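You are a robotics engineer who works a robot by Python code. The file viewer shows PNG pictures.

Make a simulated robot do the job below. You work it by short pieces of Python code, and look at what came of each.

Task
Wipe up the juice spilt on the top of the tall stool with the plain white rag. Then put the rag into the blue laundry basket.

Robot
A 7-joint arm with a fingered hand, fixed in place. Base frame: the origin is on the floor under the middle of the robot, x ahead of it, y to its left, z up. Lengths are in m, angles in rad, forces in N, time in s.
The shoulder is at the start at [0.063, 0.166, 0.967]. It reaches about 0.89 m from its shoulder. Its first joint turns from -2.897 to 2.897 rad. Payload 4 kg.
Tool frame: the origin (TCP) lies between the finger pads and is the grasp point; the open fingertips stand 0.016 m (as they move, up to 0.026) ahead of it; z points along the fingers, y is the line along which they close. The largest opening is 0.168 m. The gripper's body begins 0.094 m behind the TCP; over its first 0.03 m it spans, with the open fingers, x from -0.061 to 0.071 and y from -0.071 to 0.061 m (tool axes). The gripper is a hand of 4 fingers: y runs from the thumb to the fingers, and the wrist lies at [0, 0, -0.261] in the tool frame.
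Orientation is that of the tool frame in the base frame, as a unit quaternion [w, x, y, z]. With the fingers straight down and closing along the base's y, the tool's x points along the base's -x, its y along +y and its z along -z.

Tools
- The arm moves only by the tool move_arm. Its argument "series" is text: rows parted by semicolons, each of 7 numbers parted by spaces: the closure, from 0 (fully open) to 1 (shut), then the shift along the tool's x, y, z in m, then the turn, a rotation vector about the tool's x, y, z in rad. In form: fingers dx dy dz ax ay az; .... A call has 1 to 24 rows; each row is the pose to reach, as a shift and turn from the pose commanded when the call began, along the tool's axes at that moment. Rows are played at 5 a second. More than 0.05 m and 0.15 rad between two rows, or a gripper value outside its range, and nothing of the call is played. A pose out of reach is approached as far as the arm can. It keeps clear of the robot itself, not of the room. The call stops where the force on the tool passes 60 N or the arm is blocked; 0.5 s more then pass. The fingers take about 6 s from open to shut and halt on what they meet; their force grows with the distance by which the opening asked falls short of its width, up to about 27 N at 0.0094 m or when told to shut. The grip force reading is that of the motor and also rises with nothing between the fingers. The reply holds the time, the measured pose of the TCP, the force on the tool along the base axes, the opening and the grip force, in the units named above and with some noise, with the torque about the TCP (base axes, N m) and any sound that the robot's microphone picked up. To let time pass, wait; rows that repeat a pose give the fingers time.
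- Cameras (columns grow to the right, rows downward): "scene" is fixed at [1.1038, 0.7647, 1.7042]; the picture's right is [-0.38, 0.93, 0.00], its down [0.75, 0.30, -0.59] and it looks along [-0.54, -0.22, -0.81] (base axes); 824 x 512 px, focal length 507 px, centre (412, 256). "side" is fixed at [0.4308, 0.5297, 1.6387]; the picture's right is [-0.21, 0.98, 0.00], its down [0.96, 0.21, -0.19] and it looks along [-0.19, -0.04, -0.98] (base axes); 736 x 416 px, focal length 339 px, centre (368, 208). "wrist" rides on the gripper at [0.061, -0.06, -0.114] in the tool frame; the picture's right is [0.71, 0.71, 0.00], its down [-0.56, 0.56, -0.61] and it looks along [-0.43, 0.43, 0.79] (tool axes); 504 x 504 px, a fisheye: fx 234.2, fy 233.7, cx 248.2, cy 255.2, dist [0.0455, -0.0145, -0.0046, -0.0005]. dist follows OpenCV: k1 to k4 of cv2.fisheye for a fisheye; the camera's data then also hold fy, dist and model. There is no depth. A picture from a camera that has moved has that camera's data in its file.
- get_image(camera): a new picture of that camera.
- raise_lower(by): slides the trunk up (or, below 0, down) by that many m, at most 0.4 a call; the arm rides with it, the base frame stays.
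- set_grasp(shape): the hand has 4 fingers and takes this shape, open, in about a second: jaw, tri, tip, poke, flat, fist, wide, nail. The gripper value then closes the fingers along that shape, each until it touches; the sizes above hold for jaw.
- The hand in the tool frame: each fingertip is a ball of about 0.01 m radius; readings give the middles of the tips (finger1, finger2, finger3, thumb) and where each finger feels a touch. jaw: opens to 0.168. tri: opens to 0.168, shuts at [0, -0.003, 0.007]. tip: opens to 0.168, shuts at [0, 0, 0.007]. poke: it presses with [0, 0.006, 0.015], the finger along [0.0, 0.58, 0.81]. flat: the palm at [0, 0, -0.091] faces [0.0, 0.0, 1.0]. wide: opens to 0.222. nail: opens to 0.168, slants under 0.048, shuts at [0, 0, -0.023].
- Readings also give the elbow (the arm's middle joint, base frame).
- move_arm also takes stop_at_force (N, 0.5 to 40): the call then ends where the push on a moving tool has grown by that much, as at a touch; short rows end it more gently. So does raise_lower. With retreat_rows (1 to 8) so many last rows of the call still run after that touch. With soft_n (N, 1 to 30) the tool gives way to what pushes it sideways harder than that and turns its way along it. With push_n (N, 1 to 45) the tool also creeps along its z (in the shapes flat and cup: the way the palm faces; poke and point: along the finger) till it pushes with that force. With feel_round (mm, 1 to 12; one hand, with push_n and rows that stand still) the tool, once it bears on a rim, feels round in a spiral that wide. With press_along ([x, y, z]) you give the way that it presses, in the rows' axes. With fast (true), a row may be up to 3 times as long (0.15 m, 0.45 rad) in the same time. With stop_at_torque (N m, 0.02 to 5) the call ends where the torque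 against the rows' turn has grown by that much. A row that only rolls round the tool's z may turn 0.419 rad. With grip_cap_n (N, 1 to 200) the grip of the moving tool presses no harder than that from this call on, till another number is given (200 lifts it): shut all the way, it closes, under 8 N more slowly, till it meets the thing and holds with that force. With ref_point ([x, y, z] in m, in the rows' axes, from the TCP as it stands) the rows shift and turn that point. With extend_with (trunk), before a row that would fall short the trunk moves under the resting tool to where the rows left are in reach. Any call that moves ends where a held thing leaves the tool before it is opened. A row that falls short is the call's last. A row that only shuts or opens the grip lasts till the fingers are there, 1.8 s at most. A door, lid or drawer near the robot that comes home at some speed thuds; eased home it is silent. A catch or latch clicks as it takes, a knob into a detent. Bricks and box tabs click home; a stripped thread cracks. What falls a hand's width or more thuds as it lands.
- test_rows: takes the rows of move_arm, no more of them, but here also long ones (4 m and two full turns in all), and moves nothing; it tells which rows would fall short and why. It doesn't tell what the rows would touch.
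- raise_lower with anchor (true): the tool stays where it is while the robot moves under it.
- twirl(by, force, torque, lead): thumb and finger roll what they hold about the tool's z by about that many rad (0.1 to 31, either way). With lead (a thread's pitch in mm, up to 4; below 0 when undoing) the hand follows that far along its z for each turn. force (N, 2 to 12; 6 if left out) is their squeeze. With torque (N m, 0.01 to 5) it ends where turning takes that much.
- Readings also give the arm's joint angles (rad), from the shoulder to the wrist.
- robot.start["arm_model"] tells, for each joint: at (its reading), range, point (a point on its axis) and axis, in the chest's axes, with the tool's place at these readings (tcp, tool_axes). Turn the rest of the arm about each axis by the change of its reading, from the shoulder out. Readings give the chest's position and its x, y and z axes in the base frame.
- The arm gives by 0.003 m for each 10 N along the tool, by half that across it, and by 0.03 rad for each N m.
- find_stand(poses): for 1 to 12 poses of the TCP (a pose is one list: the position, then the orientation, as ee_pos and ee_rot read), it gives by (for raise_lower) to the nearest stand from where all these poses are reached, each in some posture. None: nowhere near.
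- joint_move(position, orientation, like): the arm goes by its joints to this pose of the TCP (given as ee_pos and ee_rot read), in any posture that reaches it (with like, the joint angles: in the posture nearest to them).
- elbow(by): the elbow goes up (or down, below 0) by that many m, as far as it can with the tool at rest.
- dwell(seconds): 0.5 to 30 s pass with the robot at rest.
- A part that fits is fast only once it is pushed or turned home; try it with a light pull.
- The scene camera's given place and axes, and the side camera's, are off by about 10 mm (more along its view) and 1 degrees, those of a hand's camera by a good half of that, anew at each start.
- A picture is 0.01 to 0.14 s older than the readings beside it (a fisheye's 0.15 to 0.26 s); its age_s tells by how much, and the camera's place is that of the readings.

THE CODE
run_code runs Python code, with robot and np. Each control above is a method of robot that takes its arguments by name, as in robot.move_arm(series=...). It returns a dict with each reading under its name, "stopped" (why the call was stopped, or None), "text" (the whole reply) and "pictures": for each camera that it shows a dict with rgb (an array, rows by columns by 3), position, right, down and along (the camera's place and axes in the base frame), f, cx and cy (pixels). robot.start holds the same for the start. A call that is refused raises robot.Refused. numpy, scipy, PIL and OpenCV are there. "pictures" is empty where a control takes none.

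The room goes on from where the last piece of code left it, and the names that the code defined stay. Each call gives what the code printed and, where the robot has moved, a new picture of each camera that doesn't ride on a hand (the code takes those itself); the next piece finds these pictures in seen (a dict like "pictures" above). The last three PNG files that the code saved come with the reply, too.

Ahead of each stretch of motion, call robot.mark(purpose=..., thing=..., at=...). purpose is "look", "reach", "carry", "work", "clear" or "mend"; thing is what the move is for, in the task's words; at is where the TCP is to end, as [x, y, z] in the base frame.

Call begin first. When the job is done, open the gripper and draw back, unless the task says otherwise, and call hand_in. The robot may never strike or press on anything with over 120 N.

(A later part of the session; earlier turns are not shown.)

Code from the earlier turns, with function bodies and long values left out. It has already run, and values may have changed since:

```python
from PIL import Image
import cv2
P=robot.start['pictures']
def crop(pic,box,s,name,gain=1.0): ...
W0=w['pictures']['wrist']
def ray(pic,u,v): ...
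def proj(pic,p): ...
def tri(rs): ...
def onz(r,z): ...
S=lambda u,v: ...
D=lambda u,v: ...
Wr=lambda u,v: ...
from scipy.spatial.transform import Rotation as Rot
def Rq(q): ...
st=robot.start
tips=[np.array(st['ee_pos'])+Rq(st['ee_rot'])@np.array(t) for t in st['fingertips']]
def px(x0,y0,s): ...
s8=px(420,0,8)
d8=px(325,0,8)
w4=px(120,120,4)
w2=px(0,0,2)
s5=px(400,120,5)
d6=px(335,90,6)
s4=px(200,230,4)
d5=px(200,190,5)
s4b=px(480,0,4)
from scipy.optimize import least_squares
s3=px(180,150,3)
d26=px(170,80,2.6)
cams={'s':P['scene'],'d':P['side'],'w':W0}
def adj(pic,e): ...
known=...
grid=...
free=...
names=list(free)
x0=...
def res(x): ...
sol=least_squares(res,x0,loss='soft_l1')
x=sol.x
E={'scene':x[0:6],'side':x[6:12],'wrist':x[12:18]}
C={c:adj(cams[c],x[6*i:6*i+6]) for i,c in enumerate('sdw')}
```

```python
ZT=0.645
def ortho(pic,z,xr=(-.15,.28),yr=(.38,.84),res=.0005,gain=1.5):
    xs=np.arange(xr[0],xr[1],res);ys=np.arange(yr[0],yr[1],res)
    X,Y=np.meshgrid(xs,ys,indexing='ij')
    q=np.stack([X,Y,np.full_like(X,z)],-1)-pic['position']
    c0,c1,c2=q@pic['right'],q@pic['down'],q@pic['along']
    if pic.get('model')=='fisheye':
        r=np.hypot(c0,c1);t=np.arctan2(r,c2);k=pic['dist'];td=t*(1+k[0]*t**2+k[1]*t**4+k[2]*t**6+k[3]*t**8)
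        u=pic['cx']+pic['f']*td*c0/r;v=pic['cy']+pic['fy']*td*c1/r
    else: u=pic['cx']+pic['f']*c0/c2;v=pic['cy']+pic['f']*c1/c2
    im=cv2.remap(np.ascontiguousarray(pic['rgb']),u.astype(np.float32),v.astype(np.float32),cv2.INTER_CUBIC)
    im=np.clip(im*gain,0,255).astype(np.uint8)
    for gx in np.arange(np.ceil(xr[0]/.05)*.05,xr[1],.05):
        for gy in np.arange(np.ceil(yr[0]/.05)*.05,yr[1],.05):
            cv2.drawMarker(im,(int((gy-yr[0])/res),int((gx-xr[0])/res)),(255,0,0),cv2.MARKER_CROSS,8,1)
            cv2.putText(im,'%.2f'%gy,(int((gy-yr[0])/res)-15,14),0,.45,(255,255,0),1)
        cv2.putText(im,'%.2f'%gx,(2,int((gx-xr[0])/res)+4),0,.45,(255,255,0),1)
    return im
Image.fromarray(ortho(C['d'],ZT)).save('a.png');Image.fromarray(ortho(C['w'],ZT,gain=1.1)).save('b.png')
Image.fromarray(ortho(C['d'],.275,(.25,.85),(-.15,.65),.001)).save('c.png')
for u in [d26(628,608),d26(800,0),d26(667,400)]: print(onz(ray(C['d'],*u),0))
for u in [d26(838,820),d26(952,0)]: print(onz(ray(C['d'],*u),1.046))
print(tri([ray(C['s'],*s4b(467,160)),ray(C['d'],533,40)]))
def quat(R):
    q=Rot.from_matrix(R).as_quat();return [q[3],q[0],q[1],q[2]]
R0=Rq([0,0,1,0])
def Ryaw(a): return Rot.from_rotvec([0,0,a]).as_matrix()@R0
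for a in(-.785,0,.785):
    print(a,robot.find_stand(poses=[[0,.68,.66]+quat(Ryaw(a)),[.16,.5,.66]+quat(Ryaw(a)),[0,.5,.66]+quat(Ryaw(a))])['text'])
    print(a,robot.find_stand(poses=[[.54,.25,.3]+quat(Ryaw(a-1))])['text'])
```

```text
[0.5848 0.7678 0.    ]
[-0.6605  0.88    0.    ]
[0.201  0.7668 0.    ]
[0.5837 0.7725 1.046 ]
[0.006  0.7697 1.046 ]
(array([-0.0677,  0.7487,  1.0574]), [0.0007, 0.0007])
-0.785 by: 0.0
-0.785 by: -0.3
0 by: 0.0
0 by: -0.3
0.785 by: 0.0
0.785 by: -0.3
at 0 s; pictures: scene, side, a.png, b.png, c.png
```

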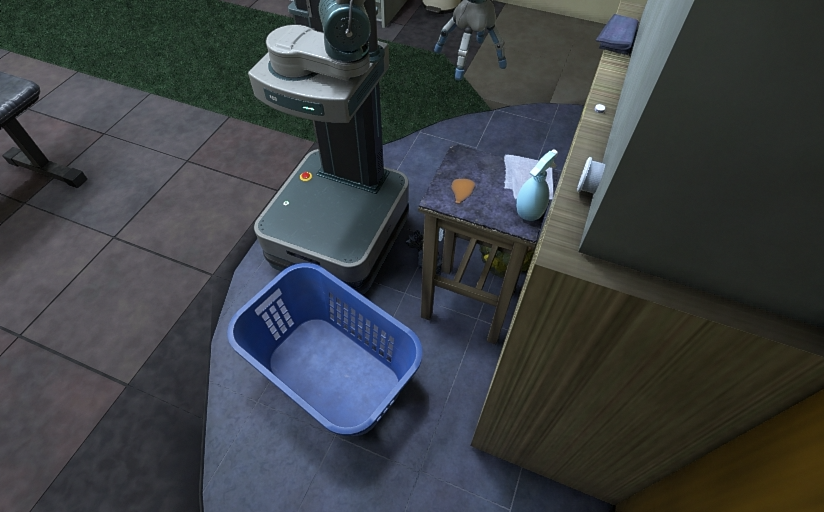

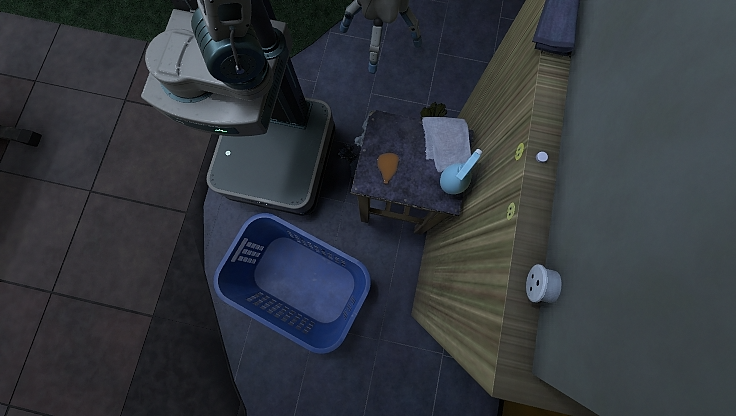

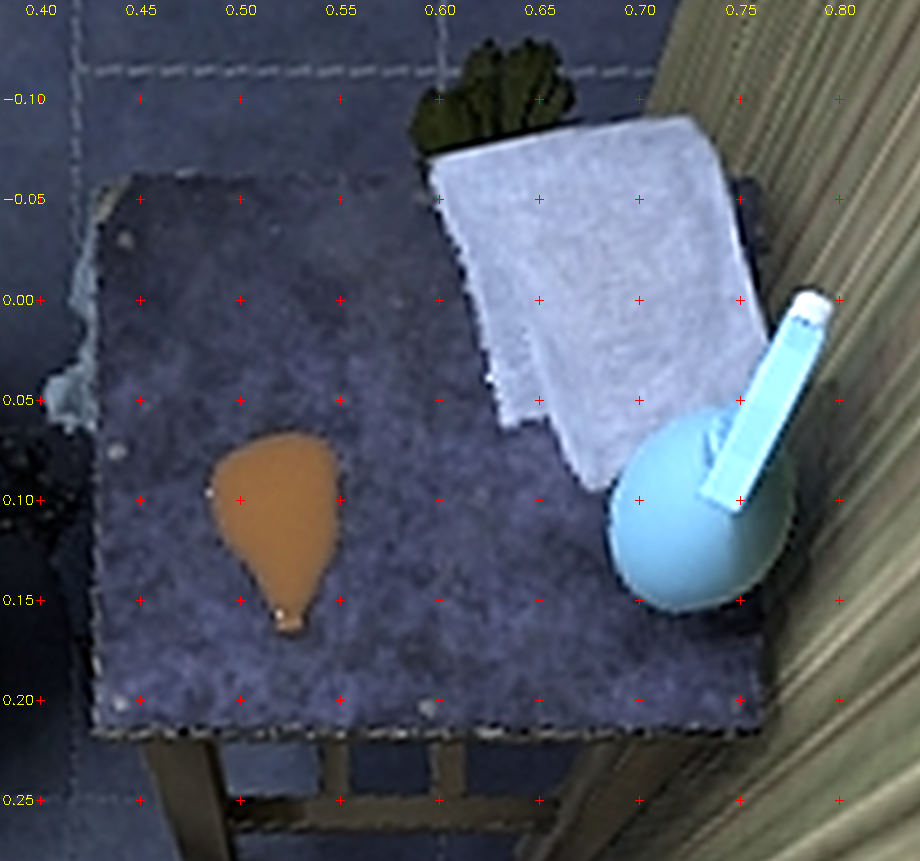

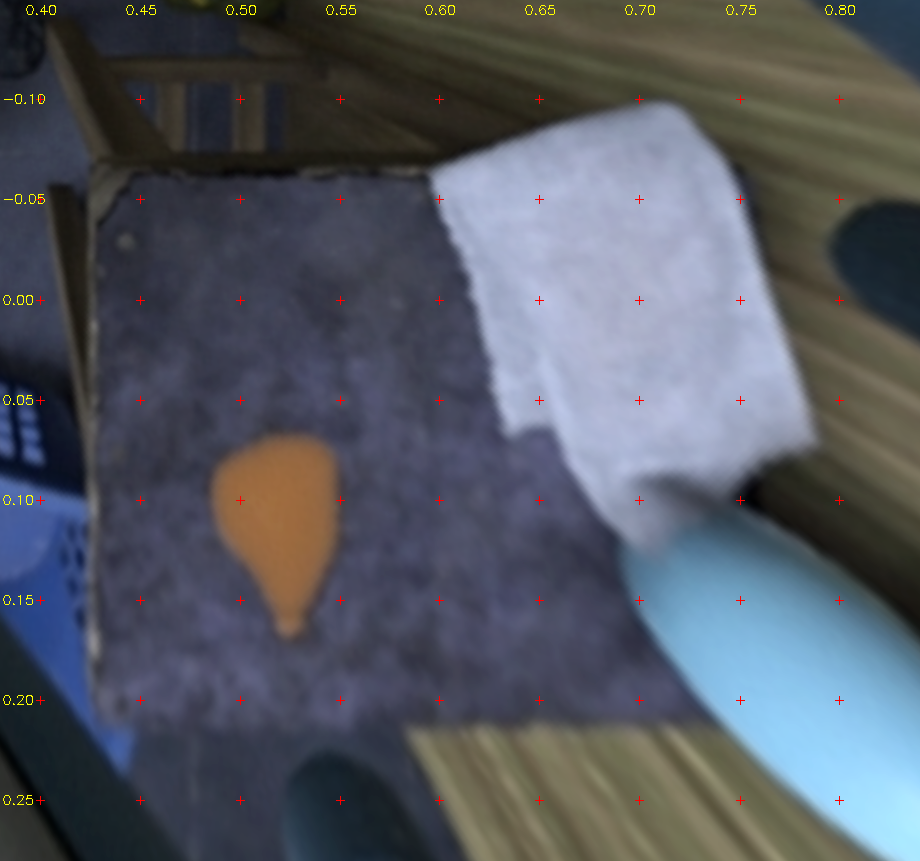

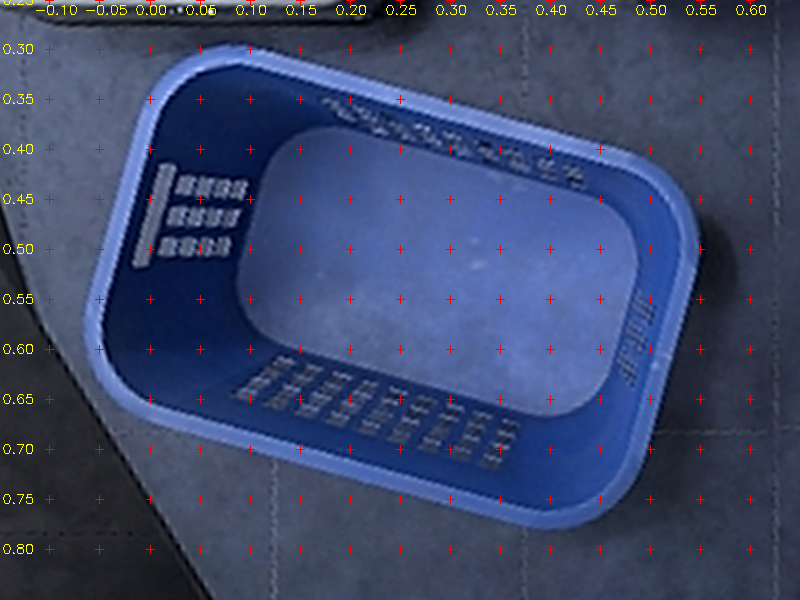

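```python
from scipy.interpolate import CubicSpline
last=robot.start
def show(r):
    print({k:r[k] for k in r if k not in('pictures','text','chest axes','arm_model')})
def rows(poses,p0,R0_):
    out=[]
    for c,p,R in poses:
        d=R0_.T@(np.array(p)-p0);a=Rot.from_matrix(R0_.T@R).as_rotvec()
        out.append('%.4f '%c+' '.join('%.5f'%v for v in np.r_[d,a]))
    return '; '.join(out)
def bez(cp,t):
    cp=[np.array(c,float) for c in cp]
    while len(cp)>1: cp=[a*(1-t)+b*t for a,b in zip(cp[:-1],cp[1:])]
    return cp[0]
ease=lambda t:0.5*t+0.5*(3*t*t-2*t**3)
p0=np.array(last['ee_pos']);YAW=-np.pi/4
G=np.array([-0.003,0.678,0.70])
n=14
poses=[(min(.5,.5*(i+1)/12),bez([p0,[-.08,.54,.83],[-0.012,.665,.775],G],ease((i+1)/n)),Ryaw(YAW*ease(min(1,(i+1)/10)))) for i in range(n)]
for c,p,R in poses: print(round(c,2),p)
ser=rows(poses,p0,R0)
t=robot.test_rows(series=ser);print(t['text'])
```

```text
0.04 [-0.1276  0.45    0.8928]
0.08 [-0.1181  0.4678  0.8811]
0.12 [-0.1067  0.4893  0.8673]
0.17 [-0.0937  0.5135  0.8522]
0.21 [-0.0797  0.5394  0.836 ]
0.25 [-0.0655  0.5658  0.8193]
0.29 [-0.0517  0.5912  0.8021]
0.33 [-0.039   0.6145  0.7849]
0.38 [-0.0279  0.6346  0.7679]
0.42 [-0.0189  0.6508  0.7515]
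0.46 [-0.012   0.6629  0.7359]
0.5 [-0.0073  0.671   0.7217]
0.5 [-0.0045  0.6757  0.7096]
0.5 [-0.003  0.678  0.7  ]
every row is in reach
fingertips at the last pose, as now bent (base frame): [[-0.068, 0.744, 0.693], [0.063, 0.744, 0.693], [0.063, 0.613, 0.693], [-0.068, 0.613, 0.693]]
at 0 s; pictures: scene, side
```

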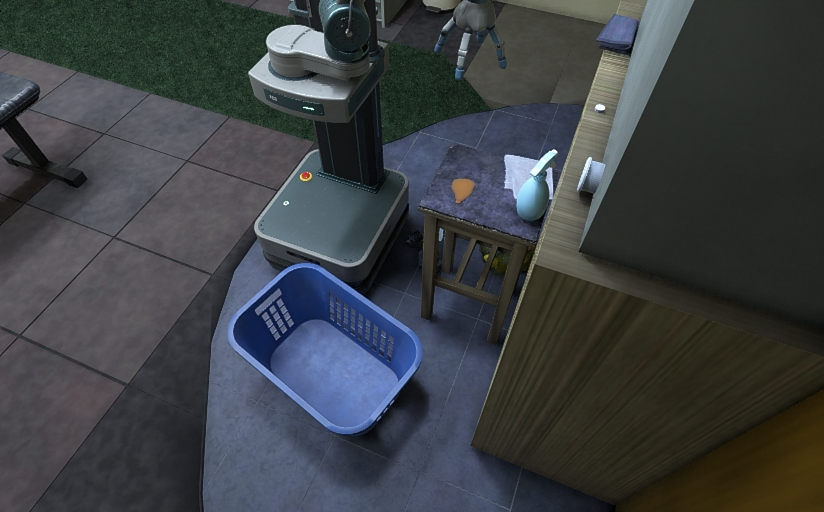

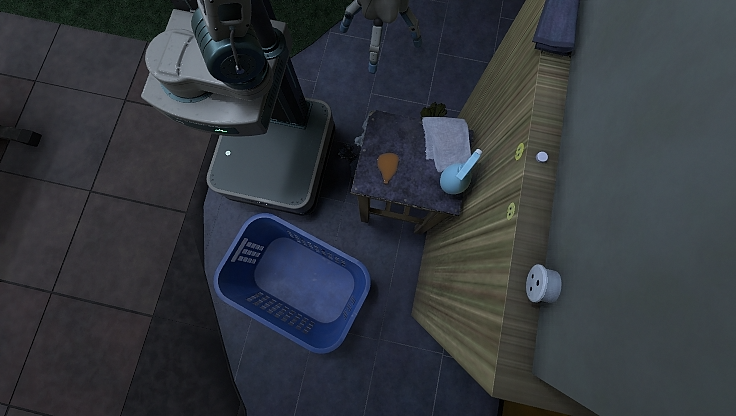

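```python
G=np.array([-0.004,0.672,0.70])
poses=[(min(.5,.5*(i+1)/12),bez([p0,[-.08,.54,.83],[-0.013,.657,.775],G],ease((i+1)/n)),Ryaw(YAW*ease(min(1,(i+1)/10)))) for i in range(n)]
robot.mark(purpose='reach',thing='plain white rag',at=[-0.002,0.678,0.665])
last=robot.move_arm(series=rows(poses,p0,R0));show(last)
cmdp,cmdR=G.copy(),Ryaw(YAW)
def getw():
    pic=robot.get_image(camera='wrist')['pictures']['wrist']
    M=Rq(last['ee_rot'])@R0.T
    return adj(pic,np.r_[M@E['wrist'][:3],M@E['wrist'][3:]])
def getc(c): return adj(robot.get_image(camera=c)['pictures'][c],E[c])
def look():
    global W,Sc,Sd
    W=getw();Sc=getc('scene');Sd=getc('side')
    crop(Sc,(380,20,640,280),4,'a.png',1.2);crop(Sd,(320,40,560,250),4.5,'b.png',1.7);crop(W,(0,0,504,504),2,'c.png',1.1)
look()
```

```text
{'stopped': None, 'clock': 3.3, 'ee_pos': [-0.0051, 0.6724, 0.7011], 'ee_rot': [0.002, 0.384, 0.924, 0.0], 'wrist_force': [0.3, -0.6, 0.5], 'ft_torque': [0.02, 0.02, -0.02], 'opening': 0.0827, 'grasp_force': 0.2, 'shape': 'jaw', 'fingertips': [[0.0499, 0.0004, 0.0073], [-0.0006, 0.0499, 0.0072], [-0.0501, 0.0, 0.0074], [0.0002, -0.051, 0.0069]], 'joint angles': [-1.539, -0.168, 1.232, 0.965, 0.0, 0.948, 0.923], 'elbow': [0.0258, 0.422, 1.1014], "joints allow a turn about the tool's z of": [2.094, -4.014], 'trunk travel left (down, up)': [-0.531, 0.059], 'chest position': [-0.0001, -0.0002, 1.0473]}
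at 3 s; pictures: scene, side, a.png, b.png, c.png
```

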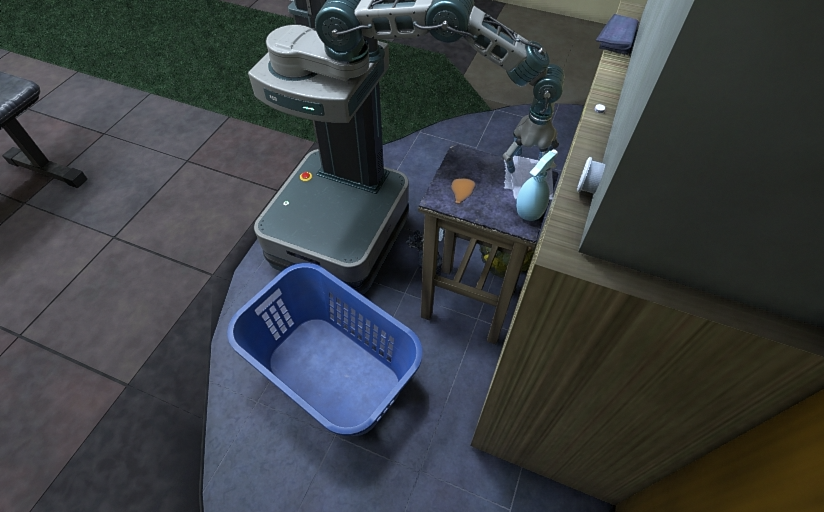

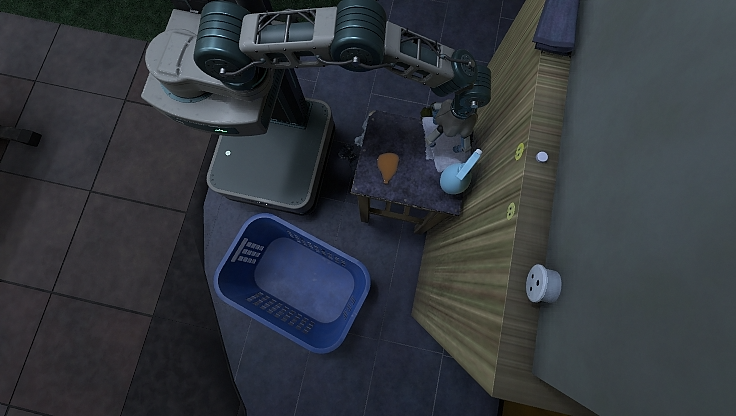

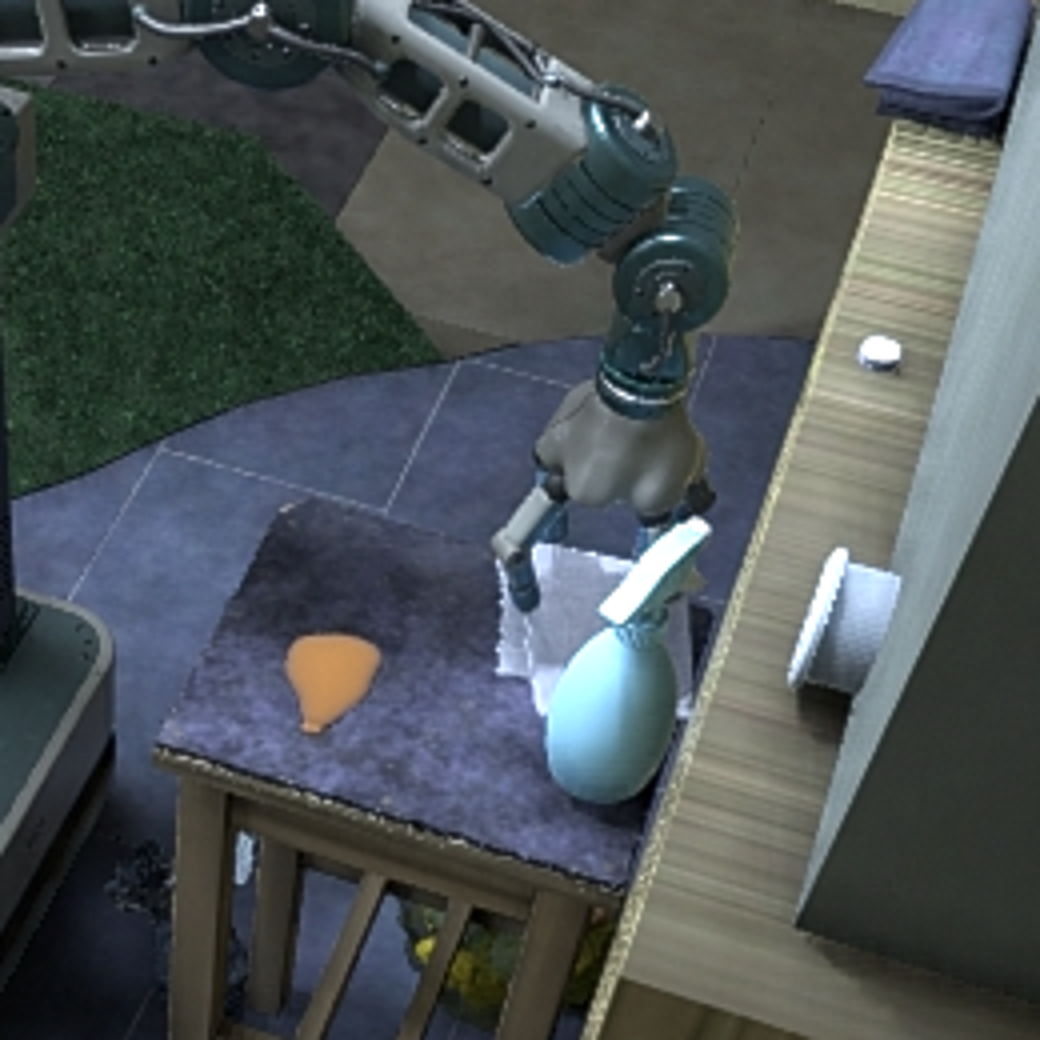

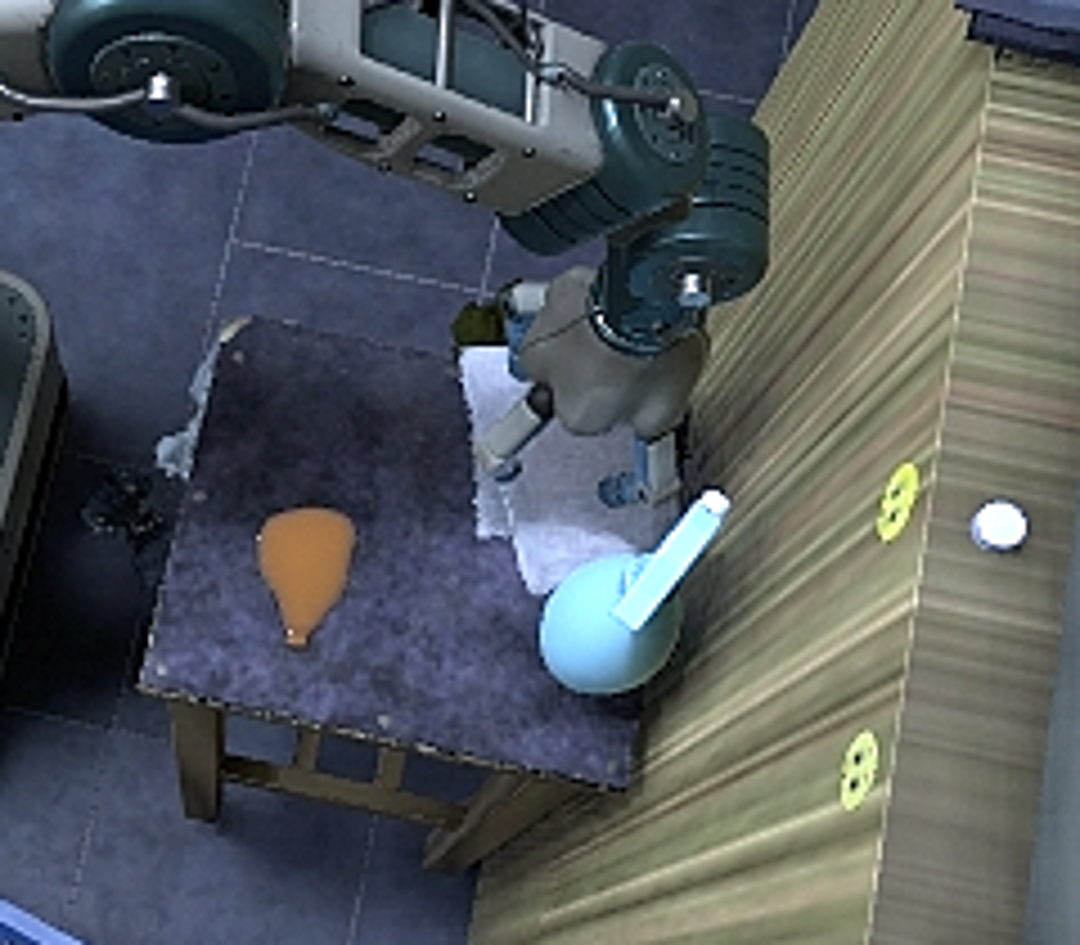

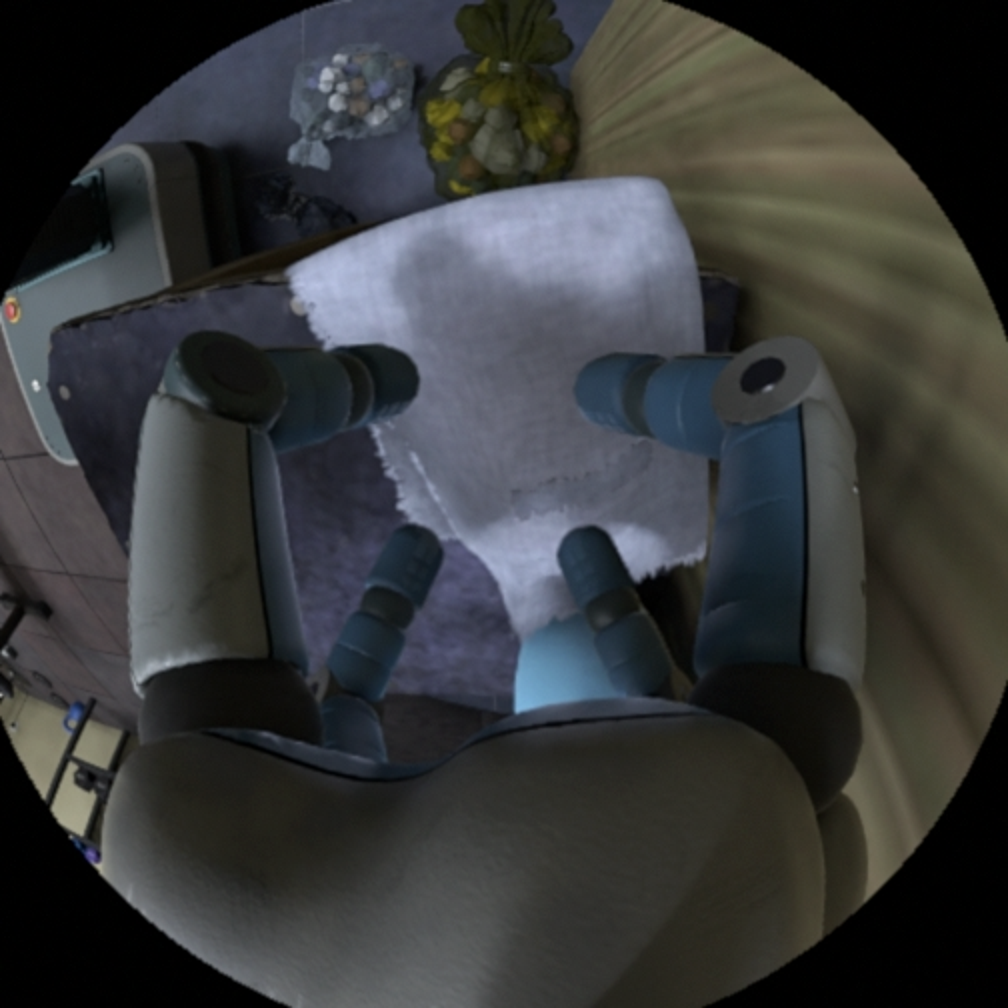

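```python
print(tri([ray(W,*w2(64,393)),ray(C['w'],*w4(359,307)),ray(C['d'],*d6(227,176))]))
print(tri([ray(W,*w2(285,270)),ray(C['w'],*w4(652,470)),ray(C['d'],*d6(525,165))]))
print(onz(ray(W,*w2(738,283)),.645), onz(ray(W,*w2(605,10)),0))
d45=px(320,40,4.5);s4c=px(380,20,4)
print('knuckle',tri([ray(Sd,*d45(488,452)),ray(Sc,*s4c(507,545))]))
Image.fromarray(ortho(W,ZT+.003,gain=1.2)).save('a.png')
```

```text
(array([-0.0299,  0.4424,  0.6439]), [0.001, 0.0012, 0.0007])
(array([-0.0668,  0.5936,  0.6486]), [0.0013, 0.0021, 0.001])
[-0.0643  0.7608  0.645 ] [-0.4333  0.826   0.    ]
knuckle (array([0.0468, 0.6167, 0.7517]), [0.0001, 0.0001])
at 3 s; pictures: a.png
```

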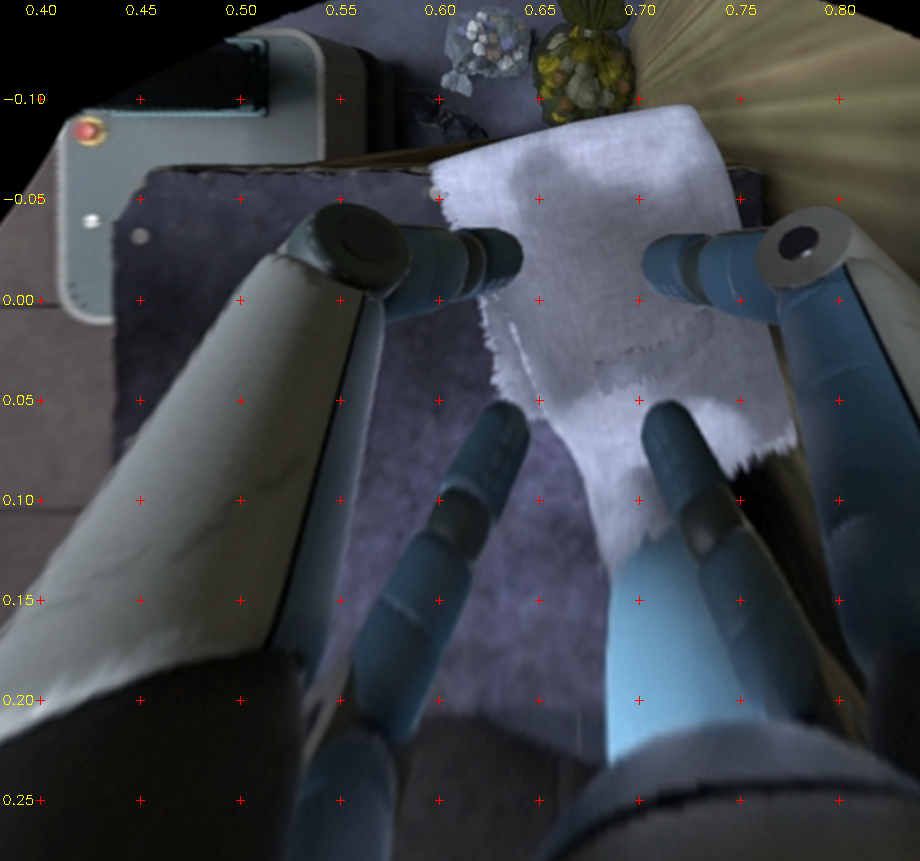

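```python
T=[[-.005,.678,.687],[-.006,.683,.675],[-.006,.683,.668],[-.006,.683,.664],[-.006,.683,.661],[-.006,.683,.658],[-.006,.683,.655]]
last=robot.move_arm(series=rows([(.5,p,cmdR) for p in T],cmdp,cmdR),stop_at_force=4);show(last);print(last['text'])
```

```text
{'stopped': "stopped in row 5: the force on the tool changed by as much as was asked; the commanded pose now lies on the row's line, as far along as the tool got", 'clock': 5.6, 'ee_pos': [-0.0043, 0.6833, 0.6699], 'ee_rot': [0.001, 0.384, 0.924, 0.0], 'wrist_force': [0.0, 0.6, 1.4], 'ft_torque': [-0.01, 0.04, 0.0], 'opening': 0.084, 'grasp_force': 0.1, 'shape': 'jaw', 'fingertips': [[0.0508, -0.0003, 0.0061], [0.0003, 0.0507, 0.0071], [-0.0509, 0.0001, 0.0064], [0.0007, -0.0519, 0.007]], 'joint angles': [-1.566, -0.133, 1.389, 0.768, 0.0, 0.984, 0.915], 'elbow': [0.0249, 0.4262, 1.0603], "joints allow a turn about the tool's z of": [2.094, -4.014], 'trunk travel left (down, up)': [-0.531, 0.059], 'chest position': [-0.0001, -0.0003, 1.0472], 'stopped in row 5': "the force on the tool changed by as much as was asked; the commanded pose now lies on the row's line, as far along as the tool got"}
clock: 5.6
ee_pos: [-0.0043, 0.6833, 0.6699]
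ee_rot: [0.001, 0.384, 0.924, 0.0]
wrist_force: [0.0, 0.6, 1.4]
ft_torque: [-0.01, 0.04, 0.0]
opening: 0.084
grasp_force: 0.1
shape: jaw
fingertips: [[0.0508, -0.0003, 0.0061], [0.0003, 0.0507, 0.0071], [-0.0509, 0.0001, 0.0064], [0.0007, -0.0519, 0.007]]
joint angles: [-1.566, -0.133, 1.389, 0.768, 0.0, 0.984, 0.915]
elbow: [0.0249, 0.4262, 1.0603]
joints allow a turn about the tool's z of: [2.094, -4.014]
trunk travel left (down, up): [-0.531, 0.059]
chest position: [-0.0001, -0.0003, 1.0472]
chest axes: [[1.0, 0.0, 0.0001], [0.0, 1.0, -0.0001], [-0.0001, 0.0001, 1.0]]
stopped in row 5: the force on the tool changed by as much as was asked; the commanded pose now lies on the row's line, as far along as the tool got
at 6 s; pictures: scene, side
```

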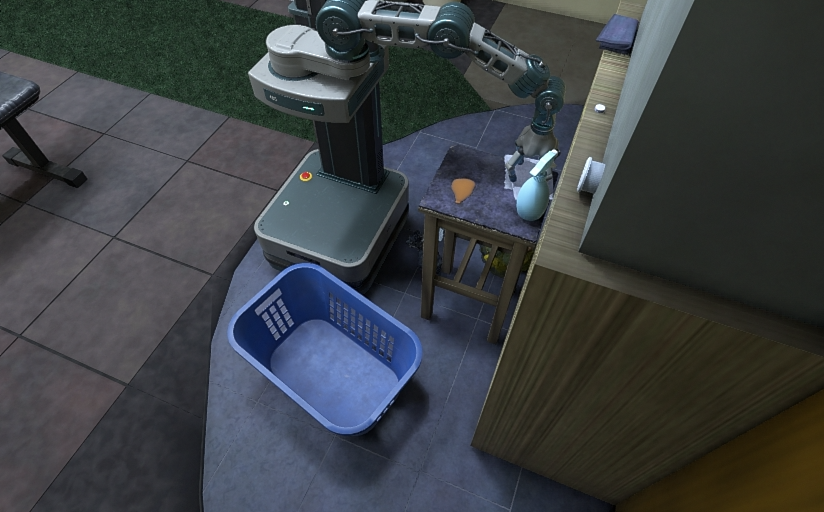

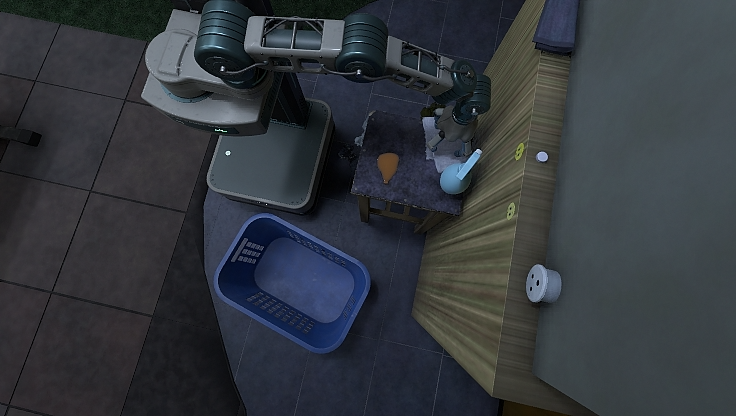

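```python
cs=[.5,.5,.5]+list(np.linspace(.5,1,15)[1:])+[1,1]
last=robot.move_arm(series='; '.join('%.3f 0 0 0 0 0 0'%c for c in cs),push_n=7);show(last)
look()
```

```text
{'stopped': None, 'clock': 12.9, 'ee_pos': [-0.0062, 0.6841, 0.6637], 'ee_rot': [-0.001, 0.383, 0.924, 0.0], 'wrist_force': [-0.9, 0.1, 7.5], 'mean force': [0.08, -0.38, 6.3], 'ft_torque': [0.0, 0.11, -0.01], 'opening': 0.0339, 'grasp_force': 26.5, 'shape': 'jaw', 'fingertips': [[0.0198, -0.0001, 0.0029], [0.0, 0.0177, 0.0028], [-0.0174, 0.0003, 0.0017], [0.0, -0.0207, 0.0028]], 'joint angles': [-1.566, -0.133, 1.403, 0.759, -0.002, 0.977, 0.916], 'elbow': [0.0262, 0.4293, 1.0545], "joints allow a turn about the tool's z of": [2.094, -4.014], 'trunk travel left (down, up)': [-0.531, 0.059], 'chest position': [-0.0001, -0.0006, 1.0473]}
at 13 s; pictures: scene, side, a.png, b.png, c.png
```

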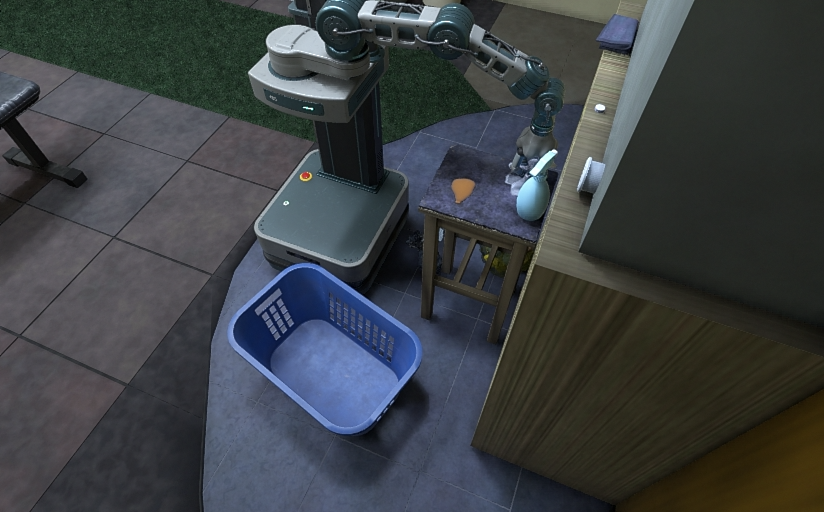

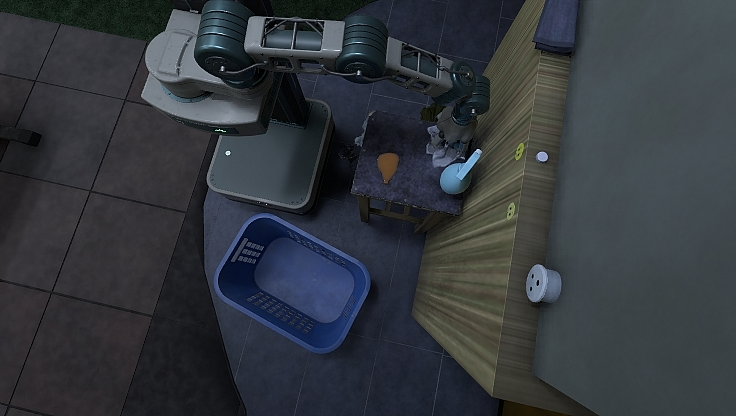

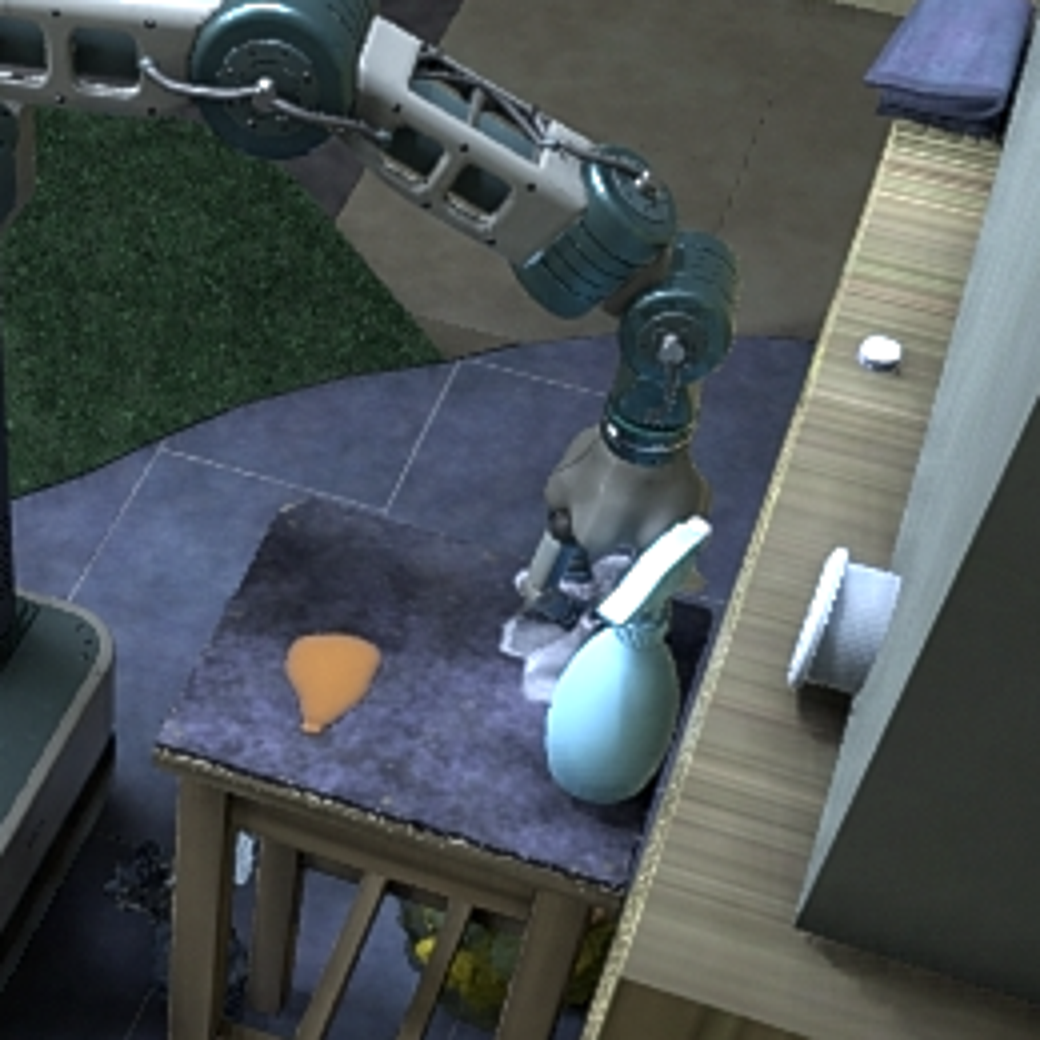

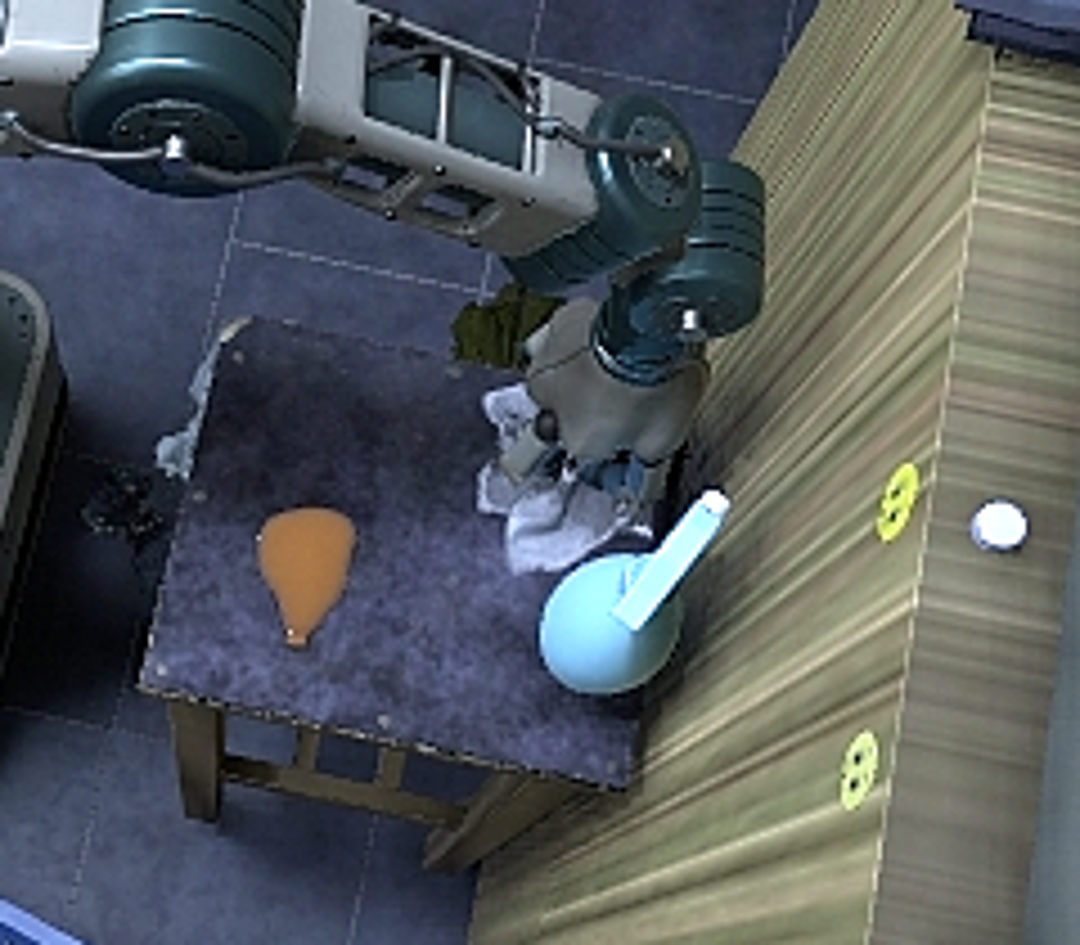

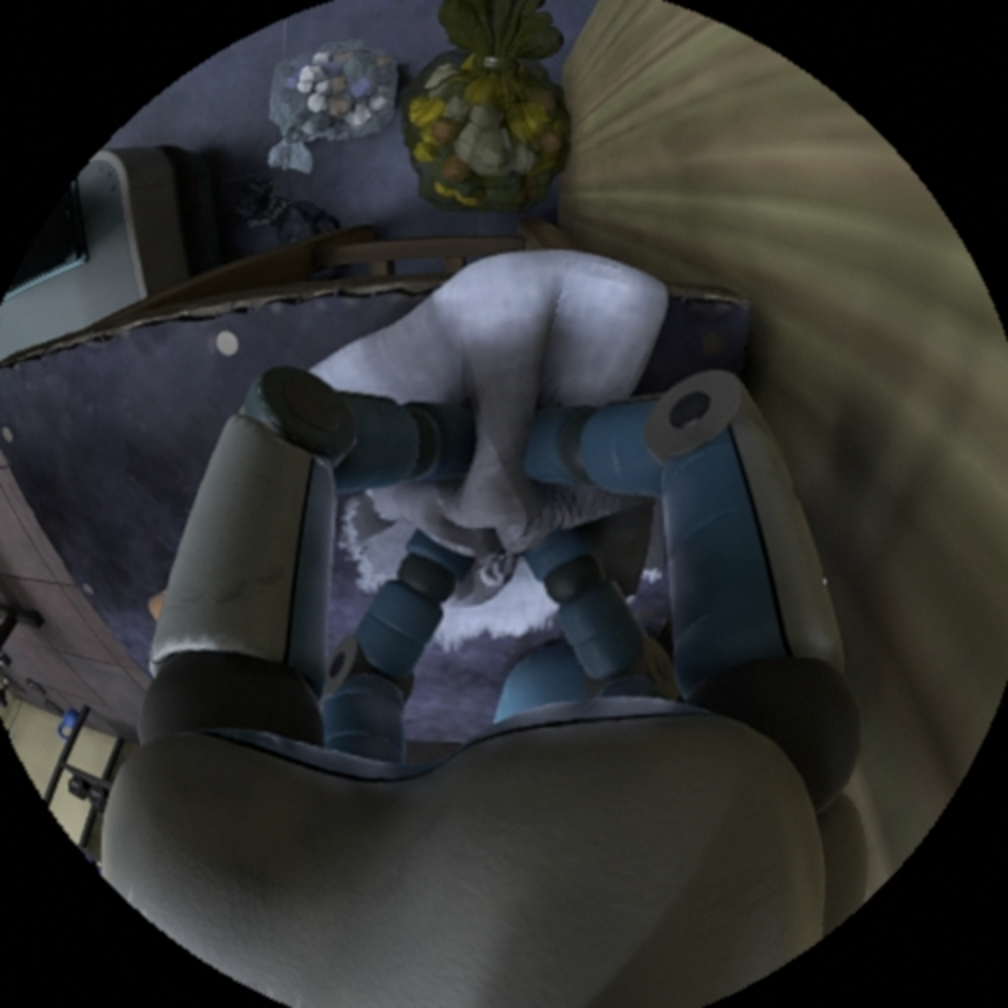

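```python
cmdp=np.array([-.006,.683,.662])
A=np.array([0.012,0.520,0.667])
n=9
poses=[(1,bez([cmdp,[-.012,.675,.705],[-.012,.53,.70],A],ease((i+1)/n)),cmdR) for i in range(n)]
robot.mark(purpose='carry',thing='plain white rag',at=A.tolist())
last=robot.move_arm(series=rows(poses,cmdp,cmdR));show(last);cmdp=A.copy()
look()
```

```text
{'stopped': None, 'clock': 15.1, 'ee_pos': [0.0129, 0.5207, 0.6683], 'ee_rot': [0.0, 0.383, 0.924, 0.0], 'wrist_force': [0.3, 0.0, 1.3], 'ft_torque': [0.02, 0.01, -0.02], 'opening': 0.0335, 'grasp_force': 27.0, 'shape': 'jaw', 'fingertips': [[0.0182, 0.0004, 0.0025], [0.0, 0.0177, 0.0028], [-0.0174, 0.0003, 0.0017], [0.0, -0.0207, 0.0028]], 'joint angles': [-1.395, -0.387, 0.897, 1.871, 0.0, 0.374, 0.998], 'elbow': [0.0419, 0.3845, 1.1849], "joints allow a turn about the tool's z of": [2.094, -4.189], 'trunk travel left (down, up)': [-0.531, 0.059], 'chest position': [0.0001, -0.0002, 1.0473]}
at 15 s; pictures: scene, side, a.png, b.png, c.png
```

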